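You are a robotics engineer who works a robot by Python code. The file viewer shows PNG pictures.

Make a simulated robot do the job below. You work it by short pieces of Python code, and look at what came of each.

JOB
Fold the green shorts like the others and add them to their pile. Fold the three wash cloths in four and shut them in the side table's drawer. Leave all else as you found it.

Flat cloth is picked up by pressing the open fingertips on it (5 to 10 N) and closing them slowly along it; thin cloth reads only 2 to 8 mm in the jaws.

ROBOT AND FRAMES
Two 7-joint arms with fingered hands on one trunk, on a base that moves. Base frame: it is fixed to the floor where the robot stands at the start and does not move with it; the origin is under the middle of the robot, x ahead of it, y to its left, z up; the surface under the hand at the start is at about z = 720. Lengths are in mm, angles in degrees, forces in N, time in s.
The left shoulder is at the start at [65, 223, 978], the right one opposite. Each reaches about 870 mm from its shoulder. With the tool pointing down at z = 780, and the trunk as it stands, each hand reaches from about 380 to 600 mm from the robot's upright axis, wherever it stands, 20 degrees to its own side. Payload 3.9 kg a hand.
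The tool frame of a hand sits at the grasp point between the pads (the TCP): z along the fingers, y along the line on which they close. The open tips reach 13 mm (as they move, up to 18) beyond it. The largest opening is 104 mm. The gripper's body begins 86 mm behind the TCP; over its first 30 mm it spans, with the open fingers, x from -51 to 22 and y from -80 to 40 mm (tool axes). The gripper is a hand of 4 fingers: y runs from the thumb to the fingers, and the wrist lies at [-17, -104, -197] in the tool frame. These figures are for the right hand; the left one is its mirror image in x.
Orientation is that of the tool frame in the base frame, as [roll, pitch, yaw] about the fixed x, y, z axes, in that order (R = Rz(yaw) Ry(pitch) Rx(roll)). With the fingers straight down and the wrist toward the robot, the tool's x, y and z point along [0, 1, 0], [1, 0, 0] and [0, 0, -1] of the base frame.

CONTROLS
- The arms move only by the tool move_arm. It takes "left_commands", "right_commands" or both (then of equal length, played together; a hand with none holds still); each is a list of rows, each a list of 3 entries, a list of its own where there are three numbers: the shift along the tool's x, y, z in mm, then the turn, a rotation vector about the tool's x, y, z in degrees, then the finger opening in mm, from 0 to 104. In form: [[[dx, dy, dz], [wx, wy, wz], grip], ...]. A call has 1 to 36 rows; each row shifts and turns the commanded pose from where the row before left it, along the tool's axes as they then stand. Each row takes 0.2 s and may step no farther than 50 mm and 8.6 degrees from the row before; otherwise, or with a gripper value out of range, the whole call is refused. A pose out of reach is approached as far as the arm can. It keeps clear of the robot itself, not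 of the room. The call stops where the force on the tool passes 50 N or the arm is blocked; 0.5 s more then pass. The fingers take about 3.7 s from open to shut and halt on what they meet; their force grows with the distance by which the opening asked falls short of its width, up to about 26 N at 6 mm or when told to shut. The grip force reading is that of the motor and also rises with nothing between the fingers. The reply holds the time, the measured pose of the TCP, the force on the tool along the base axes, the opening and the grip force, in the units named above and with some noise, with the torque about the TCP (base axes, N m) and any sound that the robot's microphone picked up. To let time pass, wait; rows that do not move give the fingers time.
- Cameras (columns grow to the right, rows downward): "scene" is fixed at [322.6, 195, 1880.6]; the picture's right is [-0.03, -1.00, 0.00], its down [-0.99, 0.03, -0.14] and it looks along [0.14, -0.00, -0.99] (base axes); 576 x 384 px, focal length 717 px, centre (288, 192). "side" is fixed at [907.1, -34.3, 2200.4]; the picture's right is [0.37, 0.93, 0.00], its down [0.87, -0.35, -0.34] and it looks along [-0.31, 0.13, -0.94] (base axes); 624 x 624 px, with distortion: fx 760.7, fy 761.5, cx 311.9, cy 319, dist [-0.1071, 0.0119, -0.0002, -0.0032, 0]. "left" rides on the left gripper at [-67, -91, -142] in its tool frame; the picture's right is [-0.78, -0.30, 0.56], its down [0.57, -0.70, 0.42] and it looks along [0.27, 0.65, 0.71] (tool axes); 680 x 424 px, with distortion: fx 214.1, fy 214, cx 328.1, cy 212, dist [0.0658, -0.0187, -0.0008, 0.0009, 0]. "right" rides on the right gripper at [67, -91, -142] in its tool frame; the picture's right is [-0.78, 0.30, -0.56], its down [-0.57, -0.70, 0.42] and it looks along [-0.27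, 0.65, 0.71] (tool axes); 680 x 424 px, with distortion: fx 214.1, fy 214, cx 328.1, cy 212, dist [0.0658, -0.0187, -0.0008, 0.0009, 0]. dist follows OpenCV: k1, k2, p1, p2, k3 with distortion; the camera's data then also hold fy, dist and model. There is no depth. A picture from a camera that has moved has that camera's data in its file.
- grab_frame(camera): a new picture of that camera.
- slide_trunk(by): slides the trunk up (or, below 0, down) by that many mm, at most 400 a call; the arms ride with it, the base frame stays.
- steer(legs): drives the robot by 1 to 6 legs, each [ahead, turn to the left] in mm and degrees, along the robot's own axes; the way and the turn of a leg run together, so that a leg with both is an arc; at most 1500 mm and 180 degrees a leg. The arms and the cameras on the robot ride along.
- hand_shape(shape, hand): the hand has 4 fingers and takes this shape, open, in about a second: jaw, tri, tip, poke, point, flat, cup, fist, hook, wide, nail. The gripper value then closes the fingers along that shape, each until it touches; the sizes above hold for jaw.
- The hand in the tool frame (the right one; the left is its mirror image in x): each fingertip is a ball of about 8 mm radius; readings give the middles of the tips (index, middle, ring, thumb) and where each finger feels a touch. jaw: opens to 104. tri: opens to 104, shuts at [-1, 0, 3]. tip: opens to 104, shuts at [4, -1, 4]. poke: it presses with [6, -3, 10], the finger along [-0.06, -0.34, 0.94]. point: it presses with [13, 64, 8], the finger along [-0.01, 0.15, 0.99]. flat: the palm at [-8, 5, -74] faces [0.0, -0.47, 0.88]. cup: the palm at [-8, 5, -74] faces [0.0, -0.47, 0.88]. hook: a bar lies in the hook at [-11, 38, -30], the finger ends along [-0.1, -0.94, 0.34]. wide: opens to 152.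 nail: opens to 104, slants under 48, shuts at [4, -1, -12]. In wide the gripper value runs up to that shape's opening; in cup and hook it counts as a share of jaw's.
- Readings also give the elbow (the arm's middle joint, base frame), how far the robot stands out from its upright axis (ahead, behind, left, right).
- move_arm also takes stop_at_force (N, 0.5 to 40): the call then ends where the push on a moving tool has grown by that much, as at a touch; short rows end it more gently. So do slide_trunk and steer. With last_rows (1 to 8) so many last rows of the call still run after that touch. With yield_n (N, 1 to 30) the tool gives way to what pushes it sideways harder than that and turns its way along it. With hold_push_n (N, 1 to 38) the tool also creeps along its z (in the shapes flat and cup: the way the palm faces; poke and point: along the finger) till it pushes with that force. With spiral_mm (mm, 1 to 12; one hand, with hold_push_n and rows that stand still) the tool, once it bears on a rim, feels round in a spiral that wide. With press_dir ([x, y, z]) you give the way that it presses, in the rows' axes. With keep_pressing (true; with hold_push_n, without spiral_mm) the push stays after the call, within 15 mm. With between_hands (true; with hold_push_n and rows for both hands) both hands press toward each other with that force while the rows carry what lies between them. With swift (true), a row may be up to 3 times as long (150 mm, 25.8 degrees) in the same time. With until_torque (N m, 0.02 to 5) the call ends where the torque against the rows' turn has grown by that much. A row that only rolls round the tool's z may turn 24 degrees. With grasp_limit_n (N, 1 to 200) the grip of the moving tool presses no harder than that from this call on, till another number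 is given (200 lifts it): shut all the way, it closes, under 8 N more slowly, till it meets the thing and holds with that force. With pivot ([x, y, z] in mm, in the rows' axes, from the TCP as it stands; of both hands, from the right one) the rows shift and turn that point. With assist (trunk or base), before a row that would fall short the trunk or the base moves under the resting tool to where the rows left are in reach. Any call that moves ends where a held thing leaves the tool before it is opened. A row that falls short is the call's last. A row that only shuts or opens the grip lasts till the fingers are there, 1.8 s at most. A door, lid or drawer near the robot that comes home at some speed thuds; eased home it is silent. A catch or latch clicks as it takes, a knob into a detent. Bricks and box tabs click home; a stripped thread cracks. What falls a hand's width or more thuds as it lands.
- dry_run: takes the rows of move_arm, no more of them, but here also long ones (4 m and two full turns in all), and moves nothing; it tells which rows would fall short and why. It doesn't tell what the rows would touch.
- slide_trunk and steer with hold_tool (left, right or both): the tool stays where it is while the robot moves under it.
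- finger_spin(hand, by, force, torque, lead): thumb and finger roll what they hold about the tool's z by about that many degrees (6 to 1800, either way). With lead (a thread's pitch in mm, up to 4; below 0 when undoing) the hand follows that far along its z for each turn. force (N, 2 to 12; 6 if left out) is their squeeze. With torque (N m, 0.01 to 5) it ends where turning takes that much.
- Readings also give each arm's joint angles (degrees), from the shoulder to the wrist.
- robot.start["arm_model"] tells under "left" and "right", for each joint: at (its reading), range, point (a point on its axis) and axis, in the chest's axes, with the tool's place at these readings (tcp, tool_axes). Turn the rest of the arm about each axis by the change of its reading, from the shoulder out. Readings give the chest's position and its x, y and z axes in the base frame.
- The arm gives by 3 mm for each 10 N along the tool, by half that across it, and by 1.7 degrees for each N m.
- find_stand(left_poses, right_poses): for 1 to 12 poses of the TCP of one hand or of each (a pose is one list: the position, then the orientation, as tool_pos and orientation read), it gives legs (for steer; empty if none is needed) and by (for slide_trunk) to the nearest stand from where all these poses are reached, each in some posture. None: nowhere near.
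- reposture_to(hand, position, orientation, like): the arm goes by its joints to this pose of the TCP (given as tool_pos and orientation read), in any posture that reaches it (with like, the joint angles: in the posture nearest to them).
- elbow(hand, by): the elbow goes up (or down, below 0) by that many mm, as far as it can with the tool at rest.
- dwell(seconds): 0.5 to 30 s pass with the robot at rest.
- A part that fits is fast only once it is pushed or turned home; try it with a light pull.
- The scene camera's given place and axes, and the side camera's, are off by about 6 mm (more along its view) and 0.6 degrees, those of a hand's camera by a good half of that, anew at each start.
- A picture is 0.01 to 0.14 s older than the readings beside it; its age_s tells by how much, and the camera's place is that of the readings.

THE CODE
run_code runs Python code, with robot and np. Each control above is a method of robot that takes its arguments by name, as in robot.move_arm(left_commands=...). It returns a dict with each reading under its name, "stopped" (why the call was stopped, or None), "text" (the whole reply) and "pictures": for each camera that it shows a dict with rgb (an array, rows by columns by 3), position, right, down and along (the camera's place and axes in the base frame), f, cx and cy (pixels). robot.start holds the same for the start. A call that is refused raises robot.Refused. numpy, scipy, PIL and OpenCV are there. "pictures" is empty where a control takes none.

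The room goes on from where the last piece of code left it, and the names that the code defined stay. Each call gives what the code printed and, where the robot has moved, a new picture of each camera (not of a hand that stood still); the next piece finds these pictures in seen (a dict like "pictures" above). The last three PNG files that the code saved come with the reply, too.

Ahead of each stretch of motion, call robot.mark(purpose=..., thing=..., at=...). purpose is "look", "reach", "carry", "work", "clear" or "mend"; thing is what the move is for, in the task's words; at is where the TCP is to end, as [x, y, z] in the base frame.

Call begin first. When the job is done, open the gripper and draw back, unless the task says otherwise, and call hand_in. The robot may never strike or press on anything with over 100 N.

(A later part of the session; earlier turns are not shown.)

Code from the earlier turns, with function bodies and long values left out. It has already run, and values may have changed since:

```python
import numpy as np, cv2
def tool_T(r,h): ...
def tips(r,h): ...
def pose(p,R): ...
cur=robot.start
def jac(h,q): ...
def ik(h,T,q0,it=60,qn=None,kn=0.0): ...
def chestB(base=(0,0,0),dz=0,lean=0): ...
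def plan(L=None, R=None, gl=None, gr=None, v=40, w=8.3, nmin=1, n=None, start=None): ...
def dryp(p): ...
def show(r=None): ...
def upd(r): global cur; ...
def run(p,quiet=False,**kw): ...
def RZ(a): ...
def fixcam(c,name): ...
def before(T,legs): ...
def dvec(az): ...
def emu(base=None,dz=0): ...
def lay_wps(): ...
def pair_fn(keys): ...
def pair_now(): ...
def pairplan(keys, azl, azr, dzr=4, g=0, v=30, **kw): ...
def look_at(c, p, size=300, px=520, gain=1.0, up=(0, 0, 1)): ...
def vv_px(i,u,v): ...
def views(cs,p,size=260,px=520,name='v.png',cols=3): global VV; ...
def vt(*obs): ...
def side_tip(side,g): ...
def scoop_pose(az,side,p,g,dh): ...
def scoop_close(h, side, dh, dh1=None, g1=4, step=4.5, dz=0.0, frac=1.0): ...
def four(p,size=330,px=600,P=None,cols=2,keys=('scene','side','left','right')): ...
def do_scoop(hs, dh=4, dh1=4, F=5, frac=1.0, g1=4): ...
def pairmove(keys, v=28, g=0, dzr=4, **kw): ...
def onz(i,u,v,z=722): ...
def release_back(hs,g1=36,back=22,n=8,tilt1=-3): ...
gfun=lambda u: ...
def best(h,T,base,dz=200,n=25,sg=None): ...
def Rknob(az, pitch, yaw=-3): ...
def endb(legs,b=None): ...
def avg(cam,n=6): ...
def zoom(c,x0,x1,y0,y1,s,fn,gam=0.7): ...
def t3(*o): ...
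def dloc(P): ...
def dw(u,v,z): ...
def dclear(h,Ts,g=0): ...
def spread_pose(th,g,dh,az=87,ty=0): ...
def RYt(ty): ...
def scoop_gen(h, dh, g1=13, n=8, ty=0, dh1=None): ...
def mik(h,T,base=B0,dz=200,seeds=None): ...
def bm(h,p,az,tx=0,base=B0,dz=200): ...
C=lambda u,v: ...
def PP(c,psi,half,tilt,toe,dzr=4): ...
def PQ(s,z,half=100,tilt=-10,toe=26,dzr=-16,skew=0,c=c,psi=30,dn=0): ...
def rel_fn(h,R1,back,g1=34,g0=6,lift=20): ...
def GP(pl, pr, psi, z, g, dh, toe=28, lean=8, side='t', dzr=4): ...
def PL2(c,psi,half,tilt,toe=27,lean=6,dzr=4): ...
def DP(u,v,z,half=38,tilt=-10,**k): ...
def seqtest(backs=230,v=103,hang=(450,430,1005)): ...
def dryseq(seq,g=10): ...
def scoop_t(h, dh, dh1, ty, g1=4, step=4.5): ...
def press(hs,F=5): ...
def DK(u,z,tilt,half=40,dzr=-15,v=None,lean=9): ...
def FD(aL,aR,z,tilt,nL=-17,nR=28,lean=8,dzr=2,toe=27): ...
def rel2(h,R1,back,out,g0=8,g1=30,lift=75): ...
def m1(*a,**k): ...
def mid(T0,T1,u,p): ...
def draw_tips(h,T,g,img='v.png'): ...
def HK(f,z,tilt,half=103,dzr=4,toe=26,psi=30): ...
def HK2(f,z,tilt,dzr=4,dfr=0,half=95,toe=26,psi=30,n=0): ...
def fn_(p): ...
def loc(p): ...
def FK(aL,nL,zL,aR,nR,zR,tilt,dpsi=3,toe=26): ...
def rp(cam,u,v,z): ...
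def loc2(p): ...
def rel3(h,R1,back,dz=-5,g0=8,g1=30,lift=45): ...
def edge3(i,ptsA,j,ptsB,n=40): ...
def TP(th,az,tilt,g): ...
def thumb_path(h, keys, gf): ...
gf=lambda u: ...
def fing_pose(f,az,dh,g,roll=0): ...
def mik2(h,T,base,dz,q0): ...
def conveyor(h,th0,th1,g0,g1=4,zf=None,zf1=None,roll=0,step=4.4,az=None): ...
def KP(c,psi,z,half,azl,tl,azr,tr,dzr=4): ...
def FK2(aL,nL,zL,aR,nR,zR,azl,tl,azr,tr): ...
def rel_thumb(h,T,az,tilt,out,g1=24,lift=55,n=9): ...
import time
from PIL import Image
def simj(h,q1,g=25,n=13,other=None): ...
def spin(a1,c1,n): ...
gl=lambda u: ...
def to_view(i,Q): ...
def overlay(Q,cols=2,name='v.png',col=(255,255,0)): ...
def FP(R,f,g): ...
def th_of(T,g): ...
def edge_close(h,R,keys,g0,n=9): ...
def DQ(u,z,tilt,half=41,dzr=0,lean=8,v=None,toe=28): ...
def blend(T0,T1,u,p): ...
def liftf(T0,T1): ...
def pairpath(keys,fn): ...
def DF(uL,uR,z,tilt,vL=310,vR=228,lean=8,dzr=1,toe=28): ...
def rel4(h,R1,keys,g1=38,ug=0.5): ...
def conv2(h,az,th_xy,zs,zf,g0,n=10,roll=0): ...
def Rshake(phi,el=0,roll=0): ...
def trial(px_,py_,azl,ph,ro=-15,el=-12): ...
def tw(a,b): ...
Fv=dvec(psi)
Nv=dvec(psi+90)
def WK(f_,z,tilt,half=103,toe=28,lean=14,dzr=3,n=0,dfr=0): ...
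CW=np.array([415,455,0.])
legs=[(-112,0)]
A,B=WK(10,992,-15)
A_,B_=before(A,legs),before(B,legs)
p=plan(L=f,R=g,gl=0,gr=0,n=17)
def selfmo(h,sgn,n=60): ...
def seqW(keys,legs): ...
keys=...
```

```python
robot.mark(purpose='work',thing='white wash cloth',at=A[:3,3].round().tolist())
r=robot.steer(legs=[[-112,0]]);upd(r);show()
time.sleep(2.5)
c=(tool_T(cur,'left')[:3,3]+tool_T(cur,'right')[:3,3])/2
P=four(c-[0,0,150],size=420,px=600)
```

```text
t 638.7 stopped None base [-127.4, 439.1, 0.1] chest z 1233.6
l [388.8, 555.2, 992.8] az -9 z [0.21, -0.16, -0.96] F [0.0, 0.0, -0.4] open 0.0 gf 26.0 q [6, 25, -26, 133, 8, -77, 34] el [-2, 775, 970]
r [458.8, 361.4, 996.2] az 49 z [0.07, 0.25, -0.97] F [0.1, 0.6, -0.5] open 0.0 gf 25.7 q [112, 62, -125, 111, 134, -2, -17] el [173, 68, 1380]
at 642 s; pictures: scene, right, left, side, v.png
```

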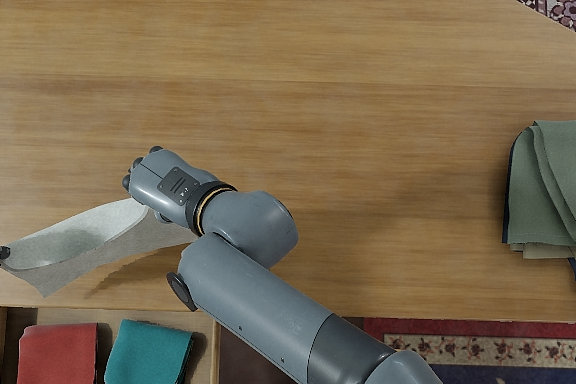

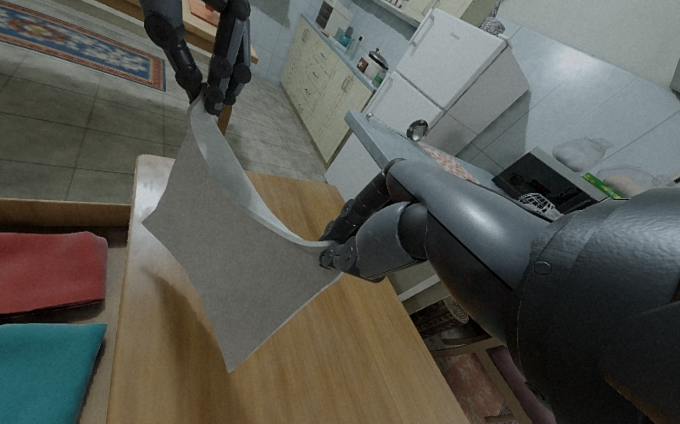

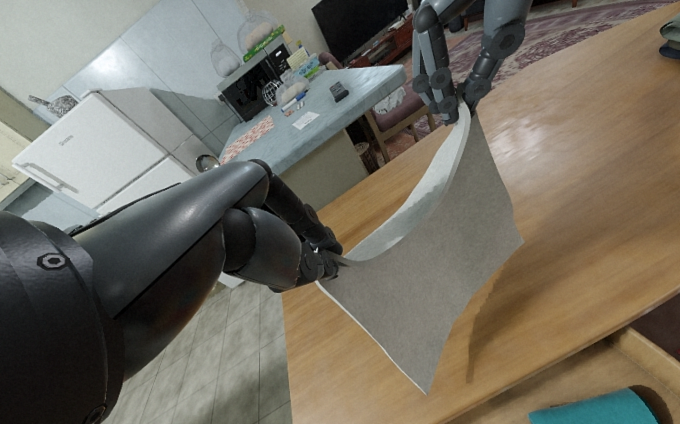

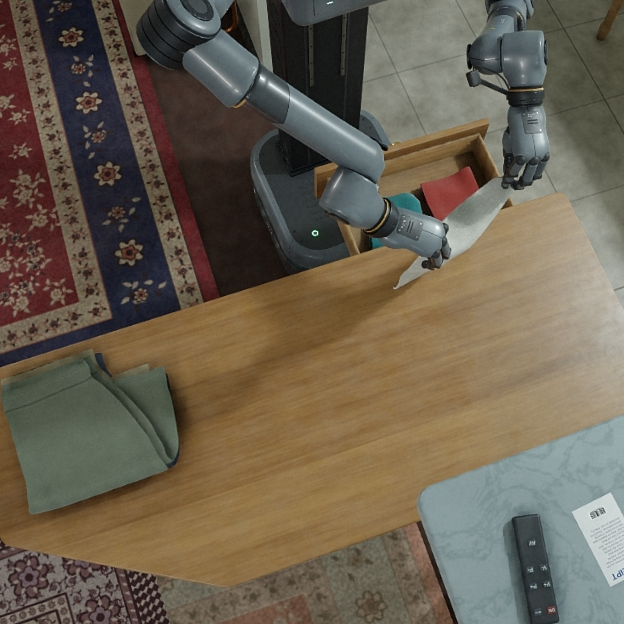

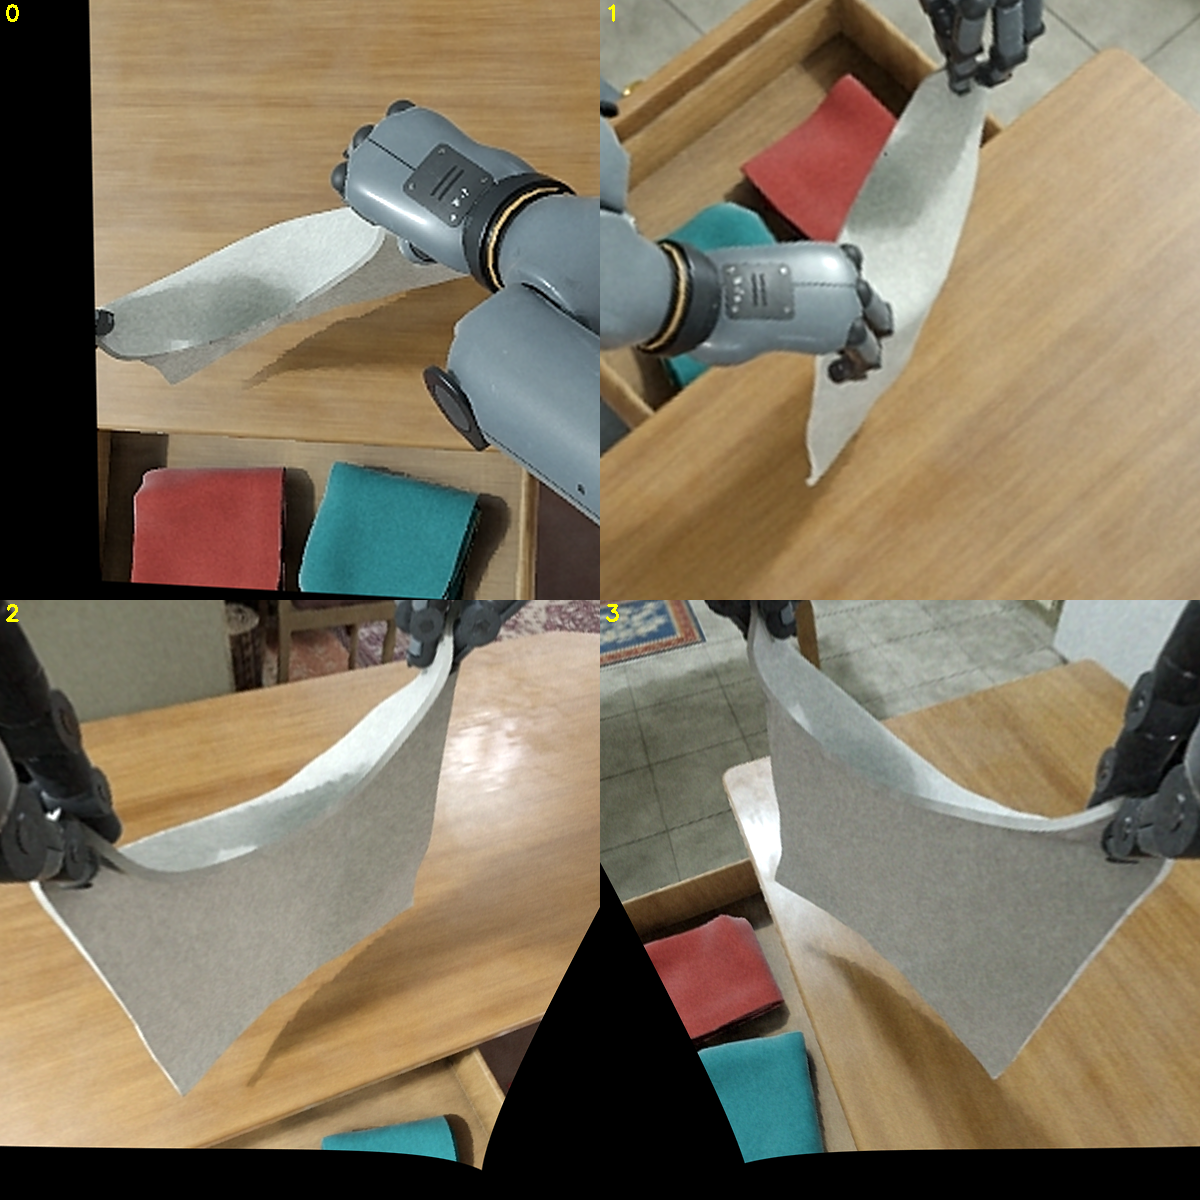

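```python
print('LL',vt((0,173,385),(2,185,1094)),vt((0,173,385),(3,775,879)),vt((2,185,1094),(3,775,879)))
print('LR',vt((1,809,485),(2,412,903)),vt((1,809,485),(3,996,1078)),vt((2,412,903),(3,996,1078)))
print('mid',vt((2,300,975),(3,905,972)))
```

```text
LL (array([364.4, 587.3, 725.7]), array([6., 6.])) (array([361.5, 579.7, 762.6]), array([5.7, 5.7])) (array([353.3, 578.1, 763.1]), array([2.6, 2.6]))
LR (array([442.5, 339. , 744.6]), array([3.8, 3.8])) (array([444.2, 339.5, 743.3]), array([2.5, 2.5])) (array([441.5, 336.5, 744.5]), array([1.5, 1.5]))
mid (array([427.4, 458.4, 712.4]), array([2.3, 2.3]))
at 642 s; pictures: none, as the robot has not moved
```

```python
def WK2(f_,z,tilt,**k): return WK(f_,z,tilt,half=105,**k)
keys=[(0.14,(22,974,-17)),(0.32,(58,950,-21)),(0.64,(116,896,-28)),(1,(170,842,-33))]
f,g=pairpath(keys,WK2);p=plan(L=f,R=g,gl=0,gr=0,n=16);d=dryp(p);print(d)
if 'every' in d[1]:
    robot.mark(purpose='work',thing='white wash cloth',at=f(1)[:3,3].round().tolist())
    run(p);print(cur['left_fingertips'],cur['right_fingertips'])
    P=four(CW+90*Fv+[0,0,740],size=420,px=600)
```

```text
(16, 'every row is in reach')
t 647.4 stopped None base [-127.3, 439.1, 0.1] chest z 1233.5
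l [540.2, 612.0, 841.4] az -12 z [0.48, -0.05, -0.88] F [0.4, 0.4, -0.4] open 0.0 gf 26.1 q [10, 19, -23, 88, -9, -28, 30] el [22, 742, 964]
r [612.2, 414.4, 843.2] az 52 z [0.33, 0.35, -0.88] F [0.4, 0.0, -0.4] open 0.0 gf 25.8 q [54, 28, -58, 56, 110, -19, -56] el [200, 145, 1099]
   left joints allow a turn about the tool's z of : [330.0, -30.0]
   right joints allow a turn about the tool's z of : [0.0, -20.0]
[[-7.4, 4.5, 3.8], [11.9, 6.5, 4.8], [29.0, -1.0, -0.2], [4.0, -8.0, 4.2]] [[7.0, 6.2, 4.8], [-11.0, 4.5, 5.4], [-29.2, 0.3, 0.9], [0.1, -6.1, 3.1]]
at 647 s; pictures: scene, right, left, side, v.png
```

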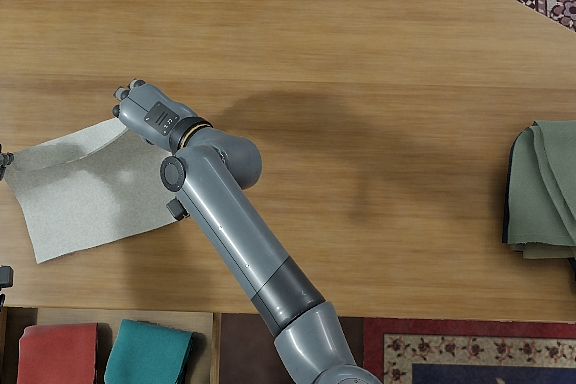

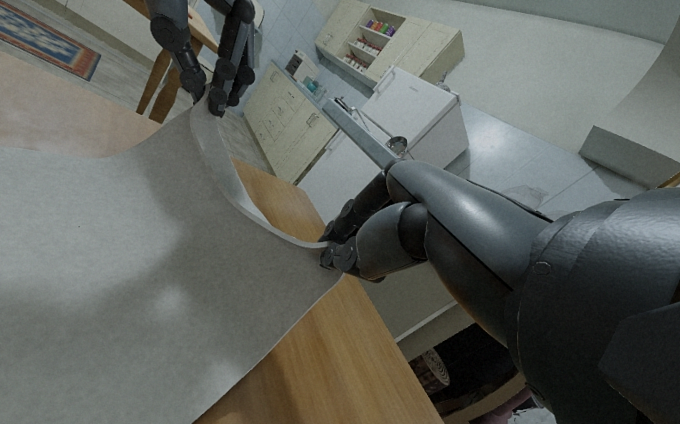

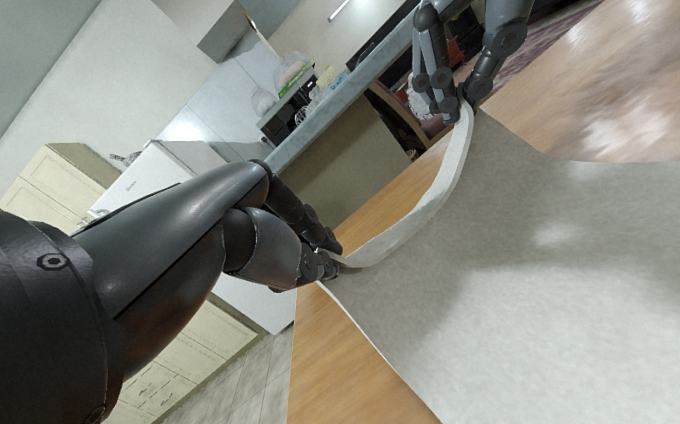

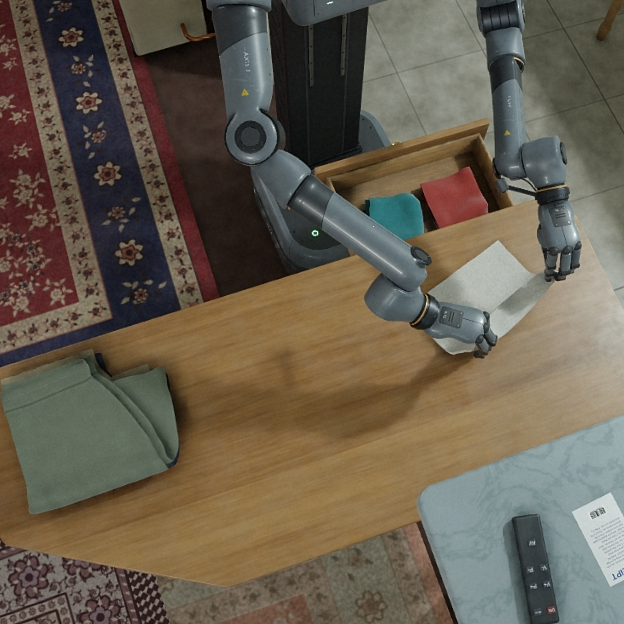

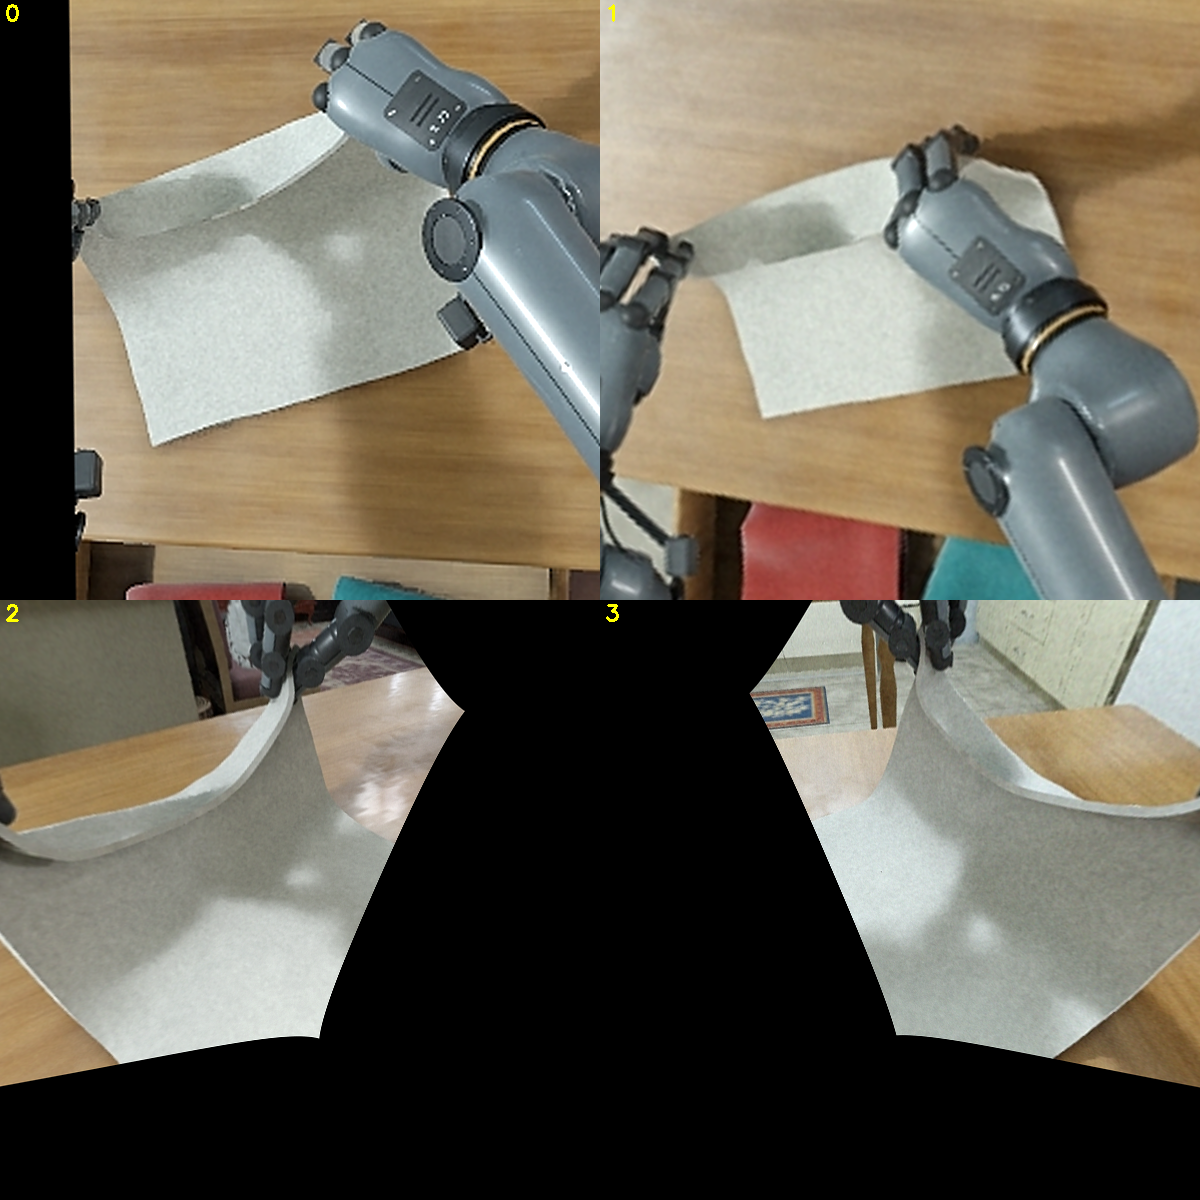

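```python
def fn(q): return np.round([(q-CW)@Fv,(q-CW)@Nv,q[2]],1)
for nm,a in {'LL s':(0,153,446,723),'LL d':(1,764,417,723),'edge s':(0,455,352,723),'edge mid s':(0,300,396,723),'edge d':(1,1012,376,723),'left side s':(0,122,330,723),'left side d':(1,735,320,723),'right bend d':(1,1045,180,728),'right side d':(1,1064,250,723),'left side Rcam':(3,815,820,723),'right side Lcam':(2,395,838,723)}.items():
    print(nm,fn(onz(*a)))
print(fn(tool_T(cur,'left')[:3,3]),fn(tool_T(cur,'right')[:3,3]))
P={k:avg(k,4) for k in('side','left','right')}
TA,TB=tool_T(cur,'left'),tool_T(cur,'right')
ims=[]
for k,T in(('right',TA),('left',TB),('left',TA),('right',TB)):
    views([fixcam(P[k],k)],T[:3,3],size=100,px=450,cols=1);ims.append(np.array(Image.open('v.png')))
Image.fromarray(np.hstack(ims)).save('v.png')
```

```text
LL s [ 35.1 140.4 723. ]
LL d [ 31.9 140.4 723. ]
edge s [ 18.4 -87.  723. ]
edge mid s [ 29.6  26.6 723. ]
edge d [ 14.3 -54.8 723. ]
left side s [123.1 134.9 723. ]
left side d [106.8 136.4 723. ]
right bend d [ 140.5 -125.4  728. ]
right side d [  90.  -120.8  723. ]
left side Rcam [ 85.3 136.3 723. ]
right side Lcam [  68.2 -119.2  723. ]
[171.3 104.7 841.4] [ 171.4 -105.6  843.2]
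at 647 s; pictures: v.png
```

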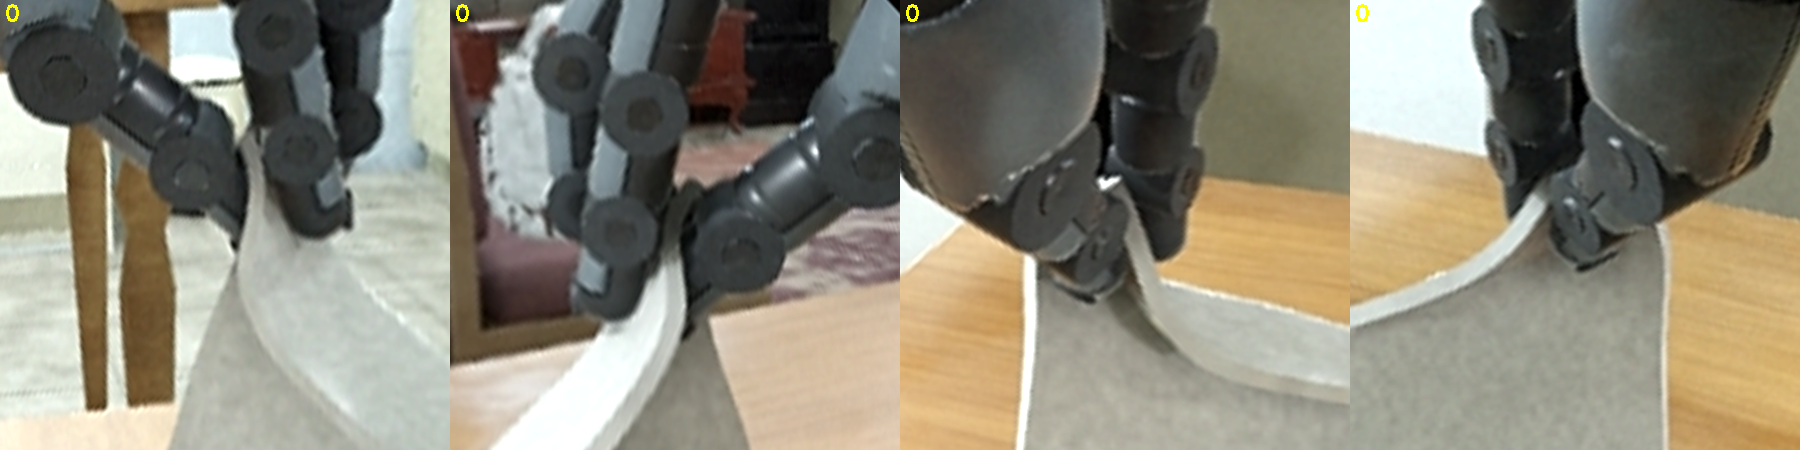

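```python
psi2=15.3;F2=dvec(psi2);N2=dvec(psi2+90)
cLw=CW+33.5*Fv+140.4*Nv;cRw=CW+12*Fv-117*Nv
def WF(aL,aR,z,tilt,nL=-22,nR=23,toe=28,lean=12,dzr=2):
    a,b=PL2((0,0,0),psi2,0,tilt,toe=toe,lean=lean)
    a[:3,3]=np.r_[(cLw+(aL-3)*F2+nL*N2)[:2],z];b[:3,3]=np.r_[(cRw+aR*F2+nR*N2)[:2],z+dzr];return a,b
keys=[(0.3,(108,112,836,-34)),(0.58,(66,68,822,-35)),(0.82,(36,37,798,-36)),(1,(22,22,772,-37))]
f,g=pairpath(keys,WF);p=plan(L=f,R=g,gl=0,gr=0,n=14);d=dryp(p);print(d,[round(np.linalg.norm(f(u)[:3,3]-g(u)[:3,3])) for u in np.linspace(0,1,6)])
if 'every' in d[1]:
    robot.mark(purpose='work',thing='white wash cloth',at=f(1)[:3,3].round().tolist())
    run(p);print(cur['left_fingertips'],cur['right_fingertips'])
    P=four(CW+70*Fv+10*Nv+[0,0,735],size=400,px=600)
```

```text
(14, 'every row is in reach') [210, 213, 214, 213, 213, 213]
t 650.6 stopped None base [-127.3, 439.1, 0.1] chest z 1233.5
l [422.9, 582.7, 771.9] az -19 z [0.54, -0.05, -0.84] F [0.6, 0.3, -0.4] open 0.0 gf 25.9 q [-12, 8, -22, 93, -27, -11, 25] el [-98, 693, 946]
r [480.5, 377.1, 774.2] az 49 z [0.44, 0.31, -0.84] F [1.2, 0.4, -0.9] open 0.0 gf 25.7 q [62, 46, -104, 90, 120, 28, -44] el [193, 72, 1154]
   left joints allow a turn about the tool's z of : [330.0, -10.0]
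   right joints allow a turn about the tool's z of : [50.0, -290.0]
[[-7.4, 4.5, 3.8], [11.9, 6.5, 4.8], [29.0, -1.0, -0.2], [4.0, -8.0, 4.2]] [[7.0, 6.2, 4.8], [-11.0, 4.5, 5.4], [-29.2, 0.3, 0.9], [0.1, -6.1, 3.1]]
at 651 s; pictures: scene, right, left, side, v.png
```

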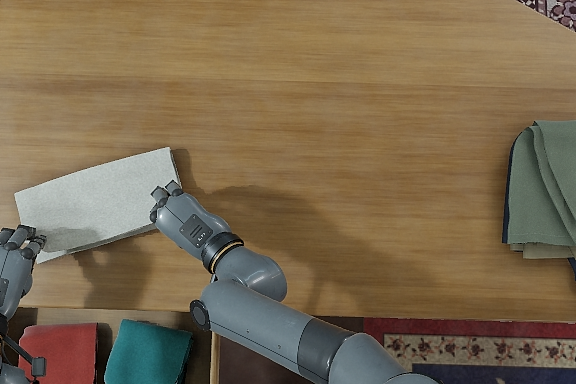

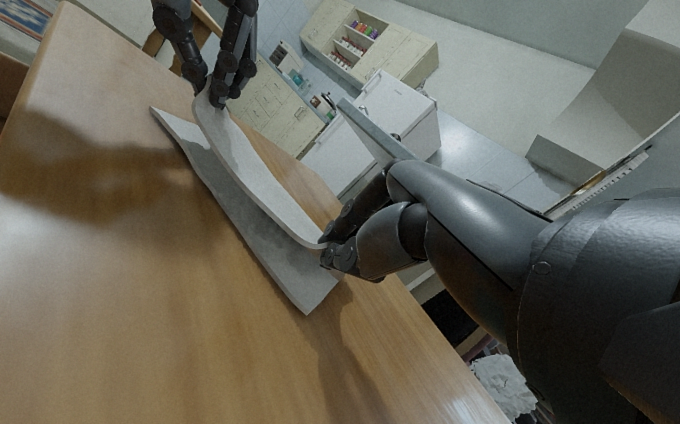

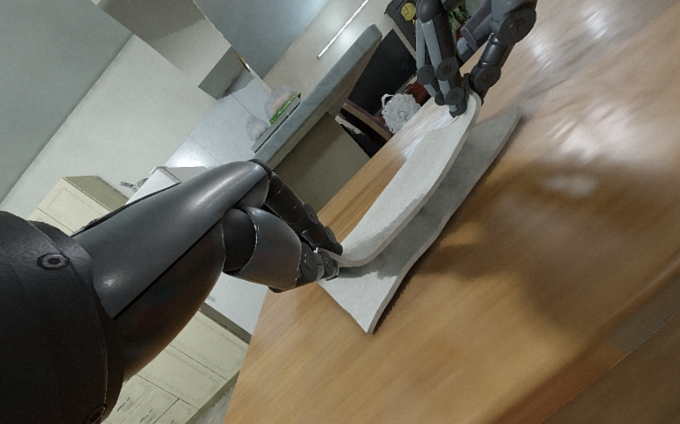

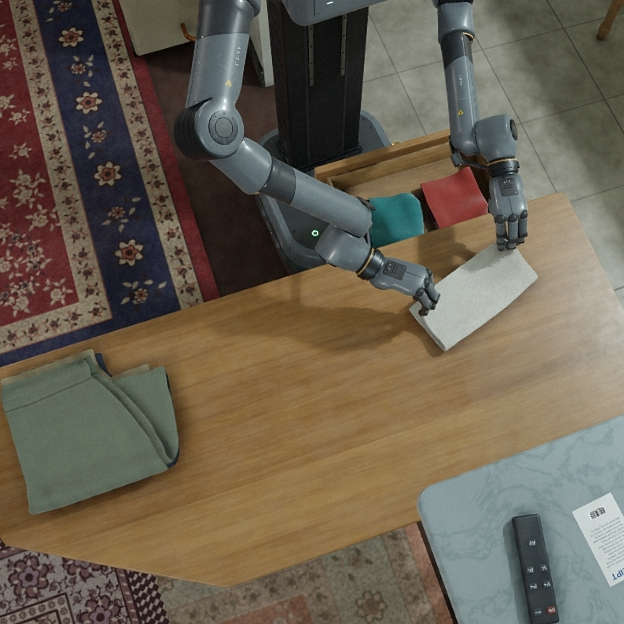

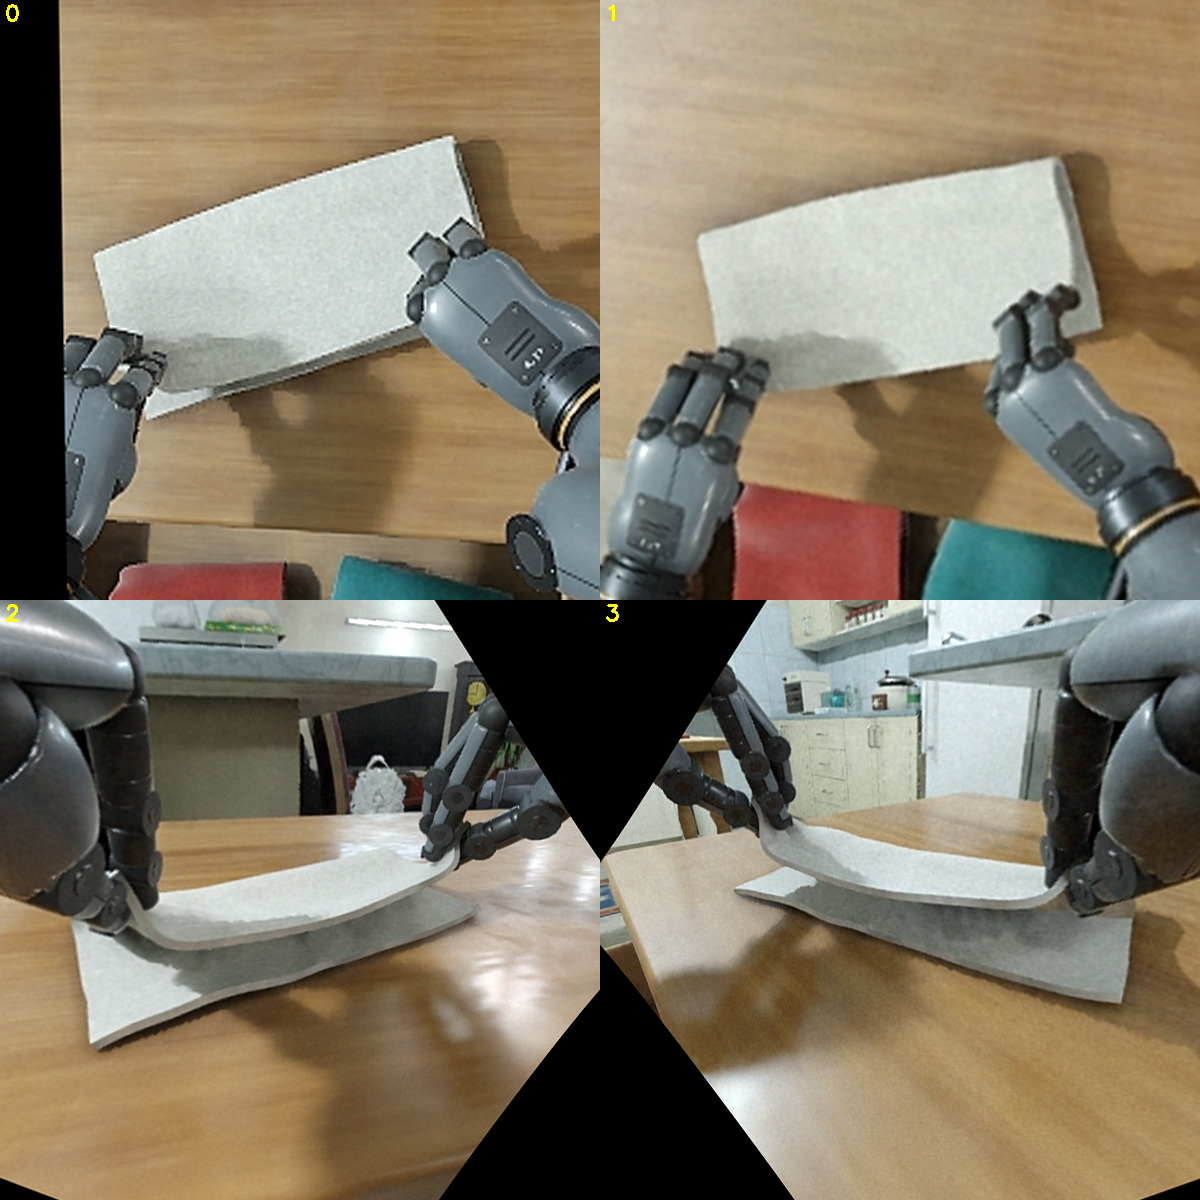

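```python
def fn2(q,c): return np.round([(q-c)@F2,(q-c)@N2,q[2]],1)
for nm,a,c in [('LL s',(0,149,420,724),cLw),('LL Lcam',(2,92,1044,726),cLw),('apexL s',(0,94,256,730),cLw),('apexL d',(1,698,236,730),cLw),('LR d',(1,1101,327,724),cRw),('LR Rcam',(3,1121,998,726),cRw),('apexR s',(0,454,136,730),cRw),('apexR d',(1,1058,156,730),cRw),('apex mid',(0,270,184,730),(cLw+cRw)/2)]:
    print(nm,fn2(onz(*a),c))
print(fn2(vt((0,149,420),(2,92,1044))[0],cLw),fn2(vt((1,1101,327),(3,1121,998))[0],cRw))
overlay(np.r_[tips(cur,'left'),tips(cur,'right')],col=(255,0,0))
```

```text
LL s [  0.7  -1.1 724. ]
LL Lcam [-13.6   2.7 726. ]
apexL s [120.6   6.8 730. ]
apexL d [115.8   8.5 730. ]
LR d [  3.4   2.7 724. ]
LR Rcam [ 24.1  -2.1 726. ]
apexR s [123.1   2.8 730. ]
apexR d [120.2   1.3 730. ]
apex mid [130.7   2.4 730. ]
[  2.5   3.5 712.6] [  6.3  -1.1 737.4]
at 651 s; pictures: v.png
```

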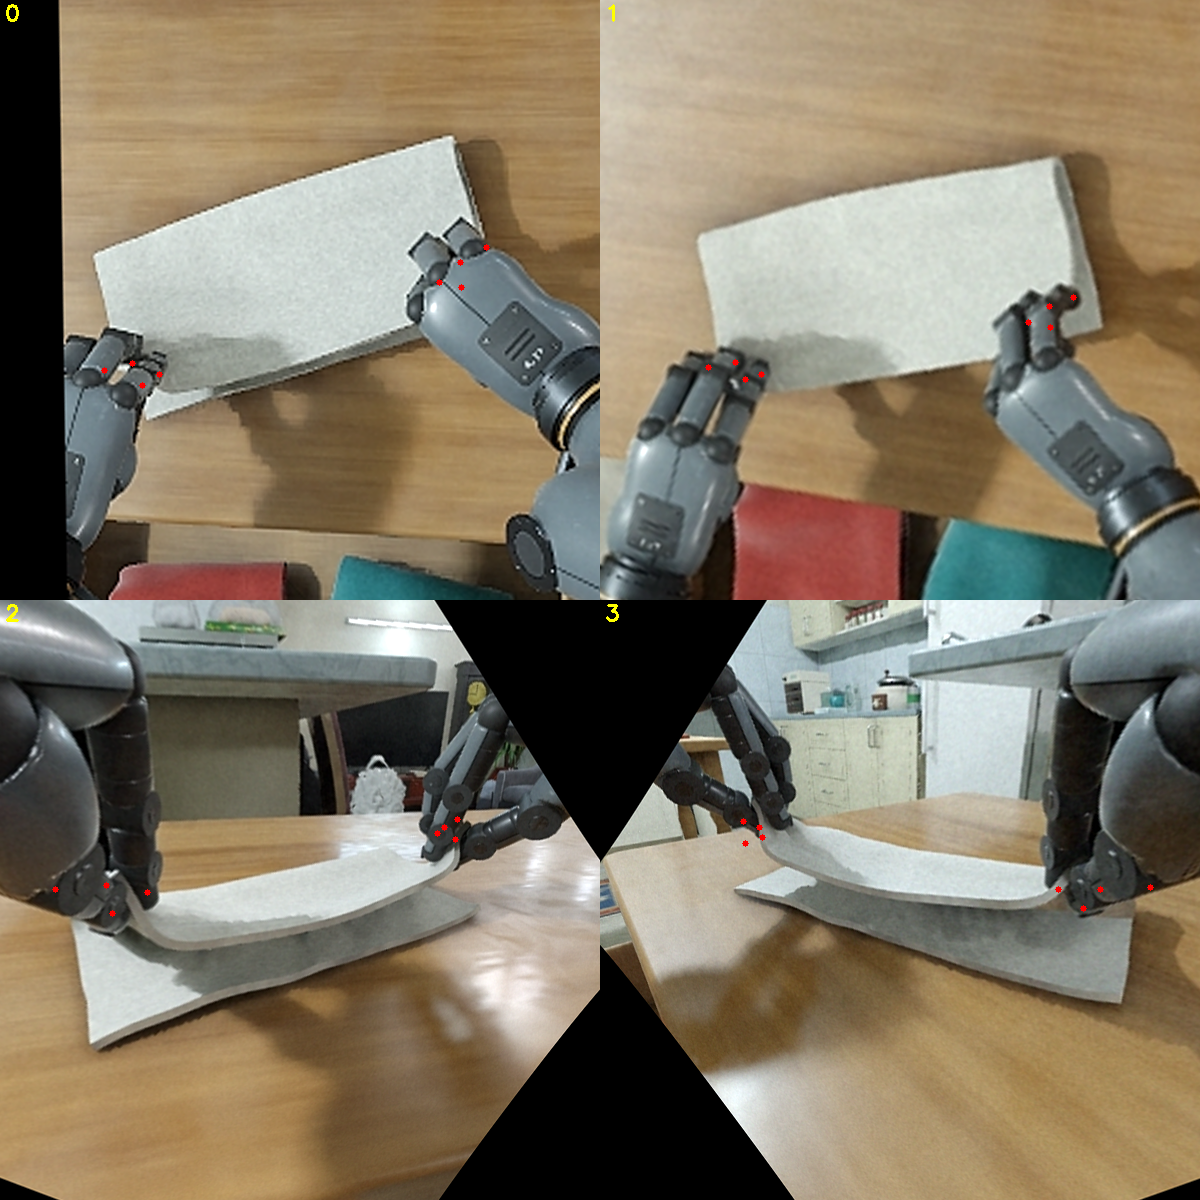

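```python
keys=[(1,(16,19,742,-37))]
f,g=pairpath(keys,lambda *k:WF(*k,dzr=3));p=plan(L=f,R=g,gl=0,gr=0,n=5);d=dryp(p);print(d)
if 'every' in d[1]:
    robot.mark(purpose='work',thing='white wash cloth',at=f(1)[:3,3].round().tolist())
    run(p);print(tips(cur,'left').round(),tips(cur,'right').round())
    P=four(CW+60*Fv+10*Nv+[0,0,735],size=360,px=600)
```

```text
(5, 'every row is in reach')
t 652.3 stopped None base [-127.3, 439.1, 0.1] chest z 1234.3
l [416.4, 580.5, 741.8] az -18 z [0.54, -0.04, -0.84] F [0.5, 0.2, -0.3] open 0.0 gf 25.5 q [-13, 3, -18, 87, -30, -5, 23] el [-100, 668, 946]
r [479.6, 376.2, 745.0] az 49 z [0.45, 0.32, -0.84] F [1.2, 0.4, -0.5] open 0.0 gf 25.6 q [59, 43, -104, 84, 114, 30, -39] el [189, 84, 1130]
   left joints allow a turn about the tool's z of : [330.0, 0.0]
   right joints allow a turn about the tool's z of : [200.0, -290.0]
[[420. 572. 740.]
 [427. 590. 743.]
 [423. 609. 745.]
 [413. 586. 734.]] [[480. 387. 744.]
 [492. 373. 744.]
 [501. 356. 748.]
 [478. 373. 739.]]
at 652 s; pictures: scene, right, left, side, v.png
```

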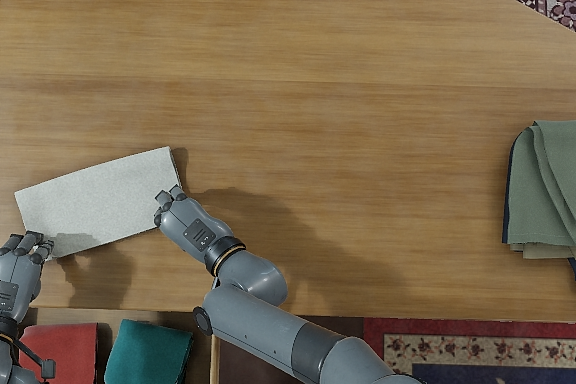

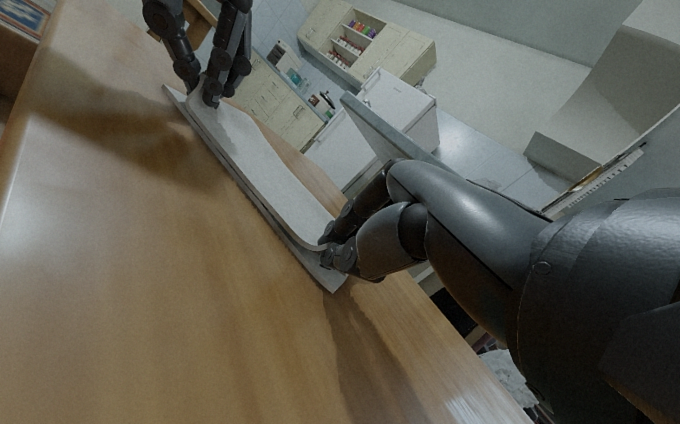

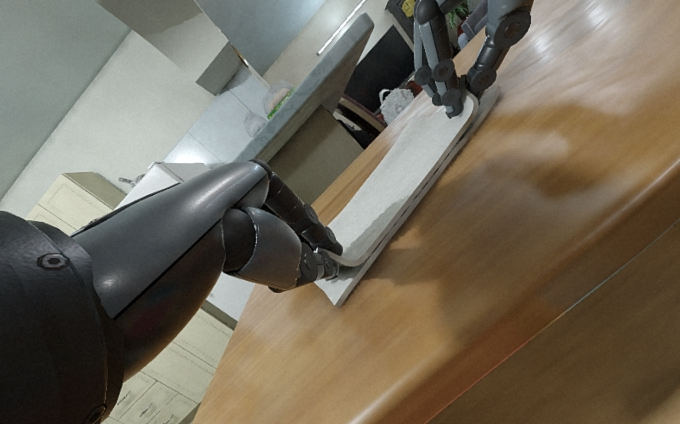

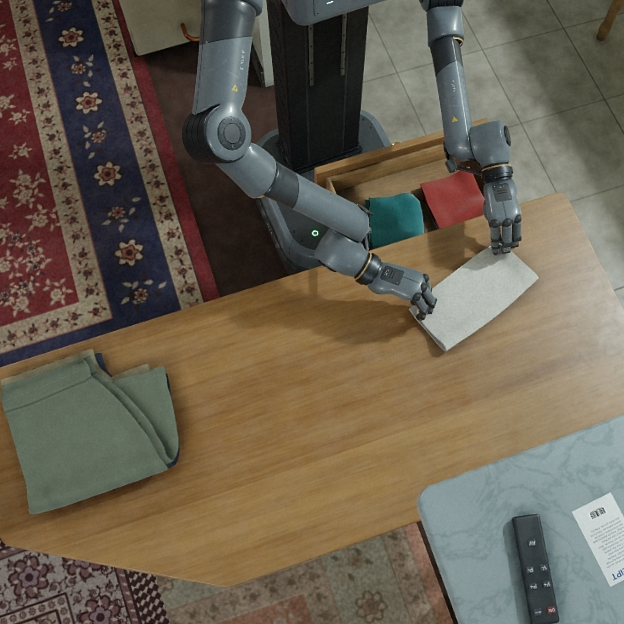

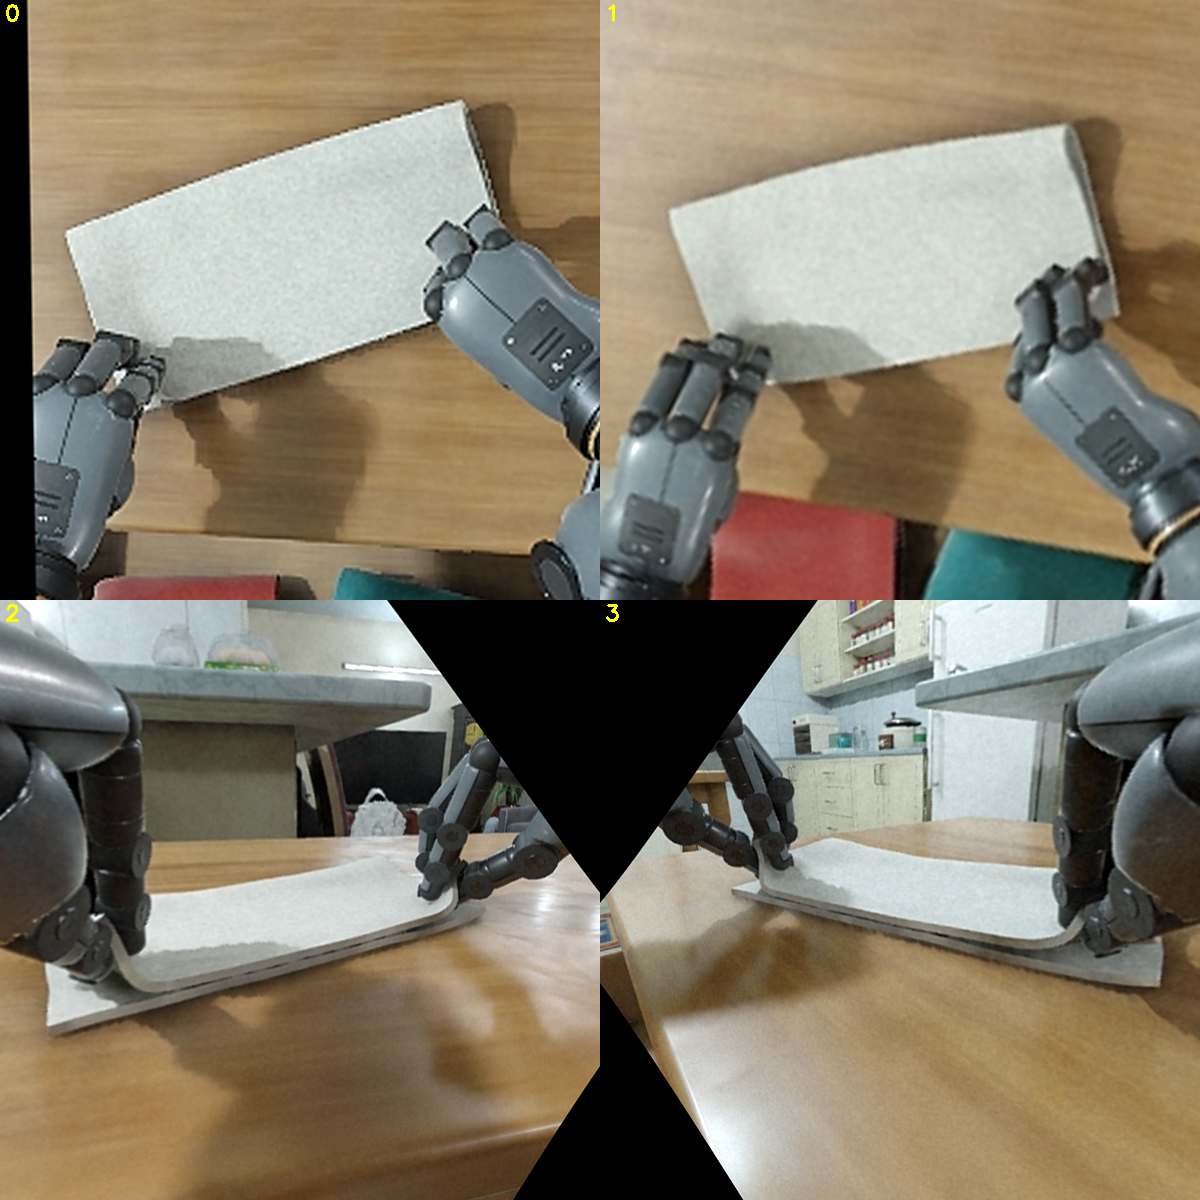

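```python
TA,TB=tool_T(cur,'left'),tool_T(cur,'right')
rl=rel_thumb('left',TA,-18,-28,-28*dvec(-18),g1=26,lift=50,n=9);rr=rel_thumb('right',TB,48,-28,-28*dvec(48),g1=26,lift=50,n=9)
p={'left_commands':rl,'right_commands':rr};d=dryp(p);print(d)
if 'every' in d[1]:
    robot.mark(purpose='clear',thing='white wash cloth',at=(TA[:3,3]+[-20,7,55]).round().tolist())
    run(p)
    P=four(CW+70*Fv+10*Nv+[0,0,725],size=360,px=600)
```

```text
(9, 'every row is in reach')
t 654.7 stopped None base [-127.3, 439.1, 0.1] chest z 1233.3
l [395.2, 587.1, 796.8] az -18 z [0.45, -0.14, -0.88] F [0.3, 0.3, -0.6] open 24.6 gf 0.1 q [-12, 25, -29, 105, -16, -19, 34] el [-101, 774, 967]
r [464.8, 359.2, 800.2] az 48 z [0.32, 0.34, -0.89] F [1.3, 0.2, -0.7] open 26.6 gf 0.2 q [67, 54, -106, 96, 119, 20, -36] el [188, 49, 1189]
   left joints allow a turn about the tool's z of : [320.0, -30.0]
   right joints allow a turn about the tool's z of : [30.0, 0.0]
at 655 s; pictures: scene, right, left, side, v.png
```

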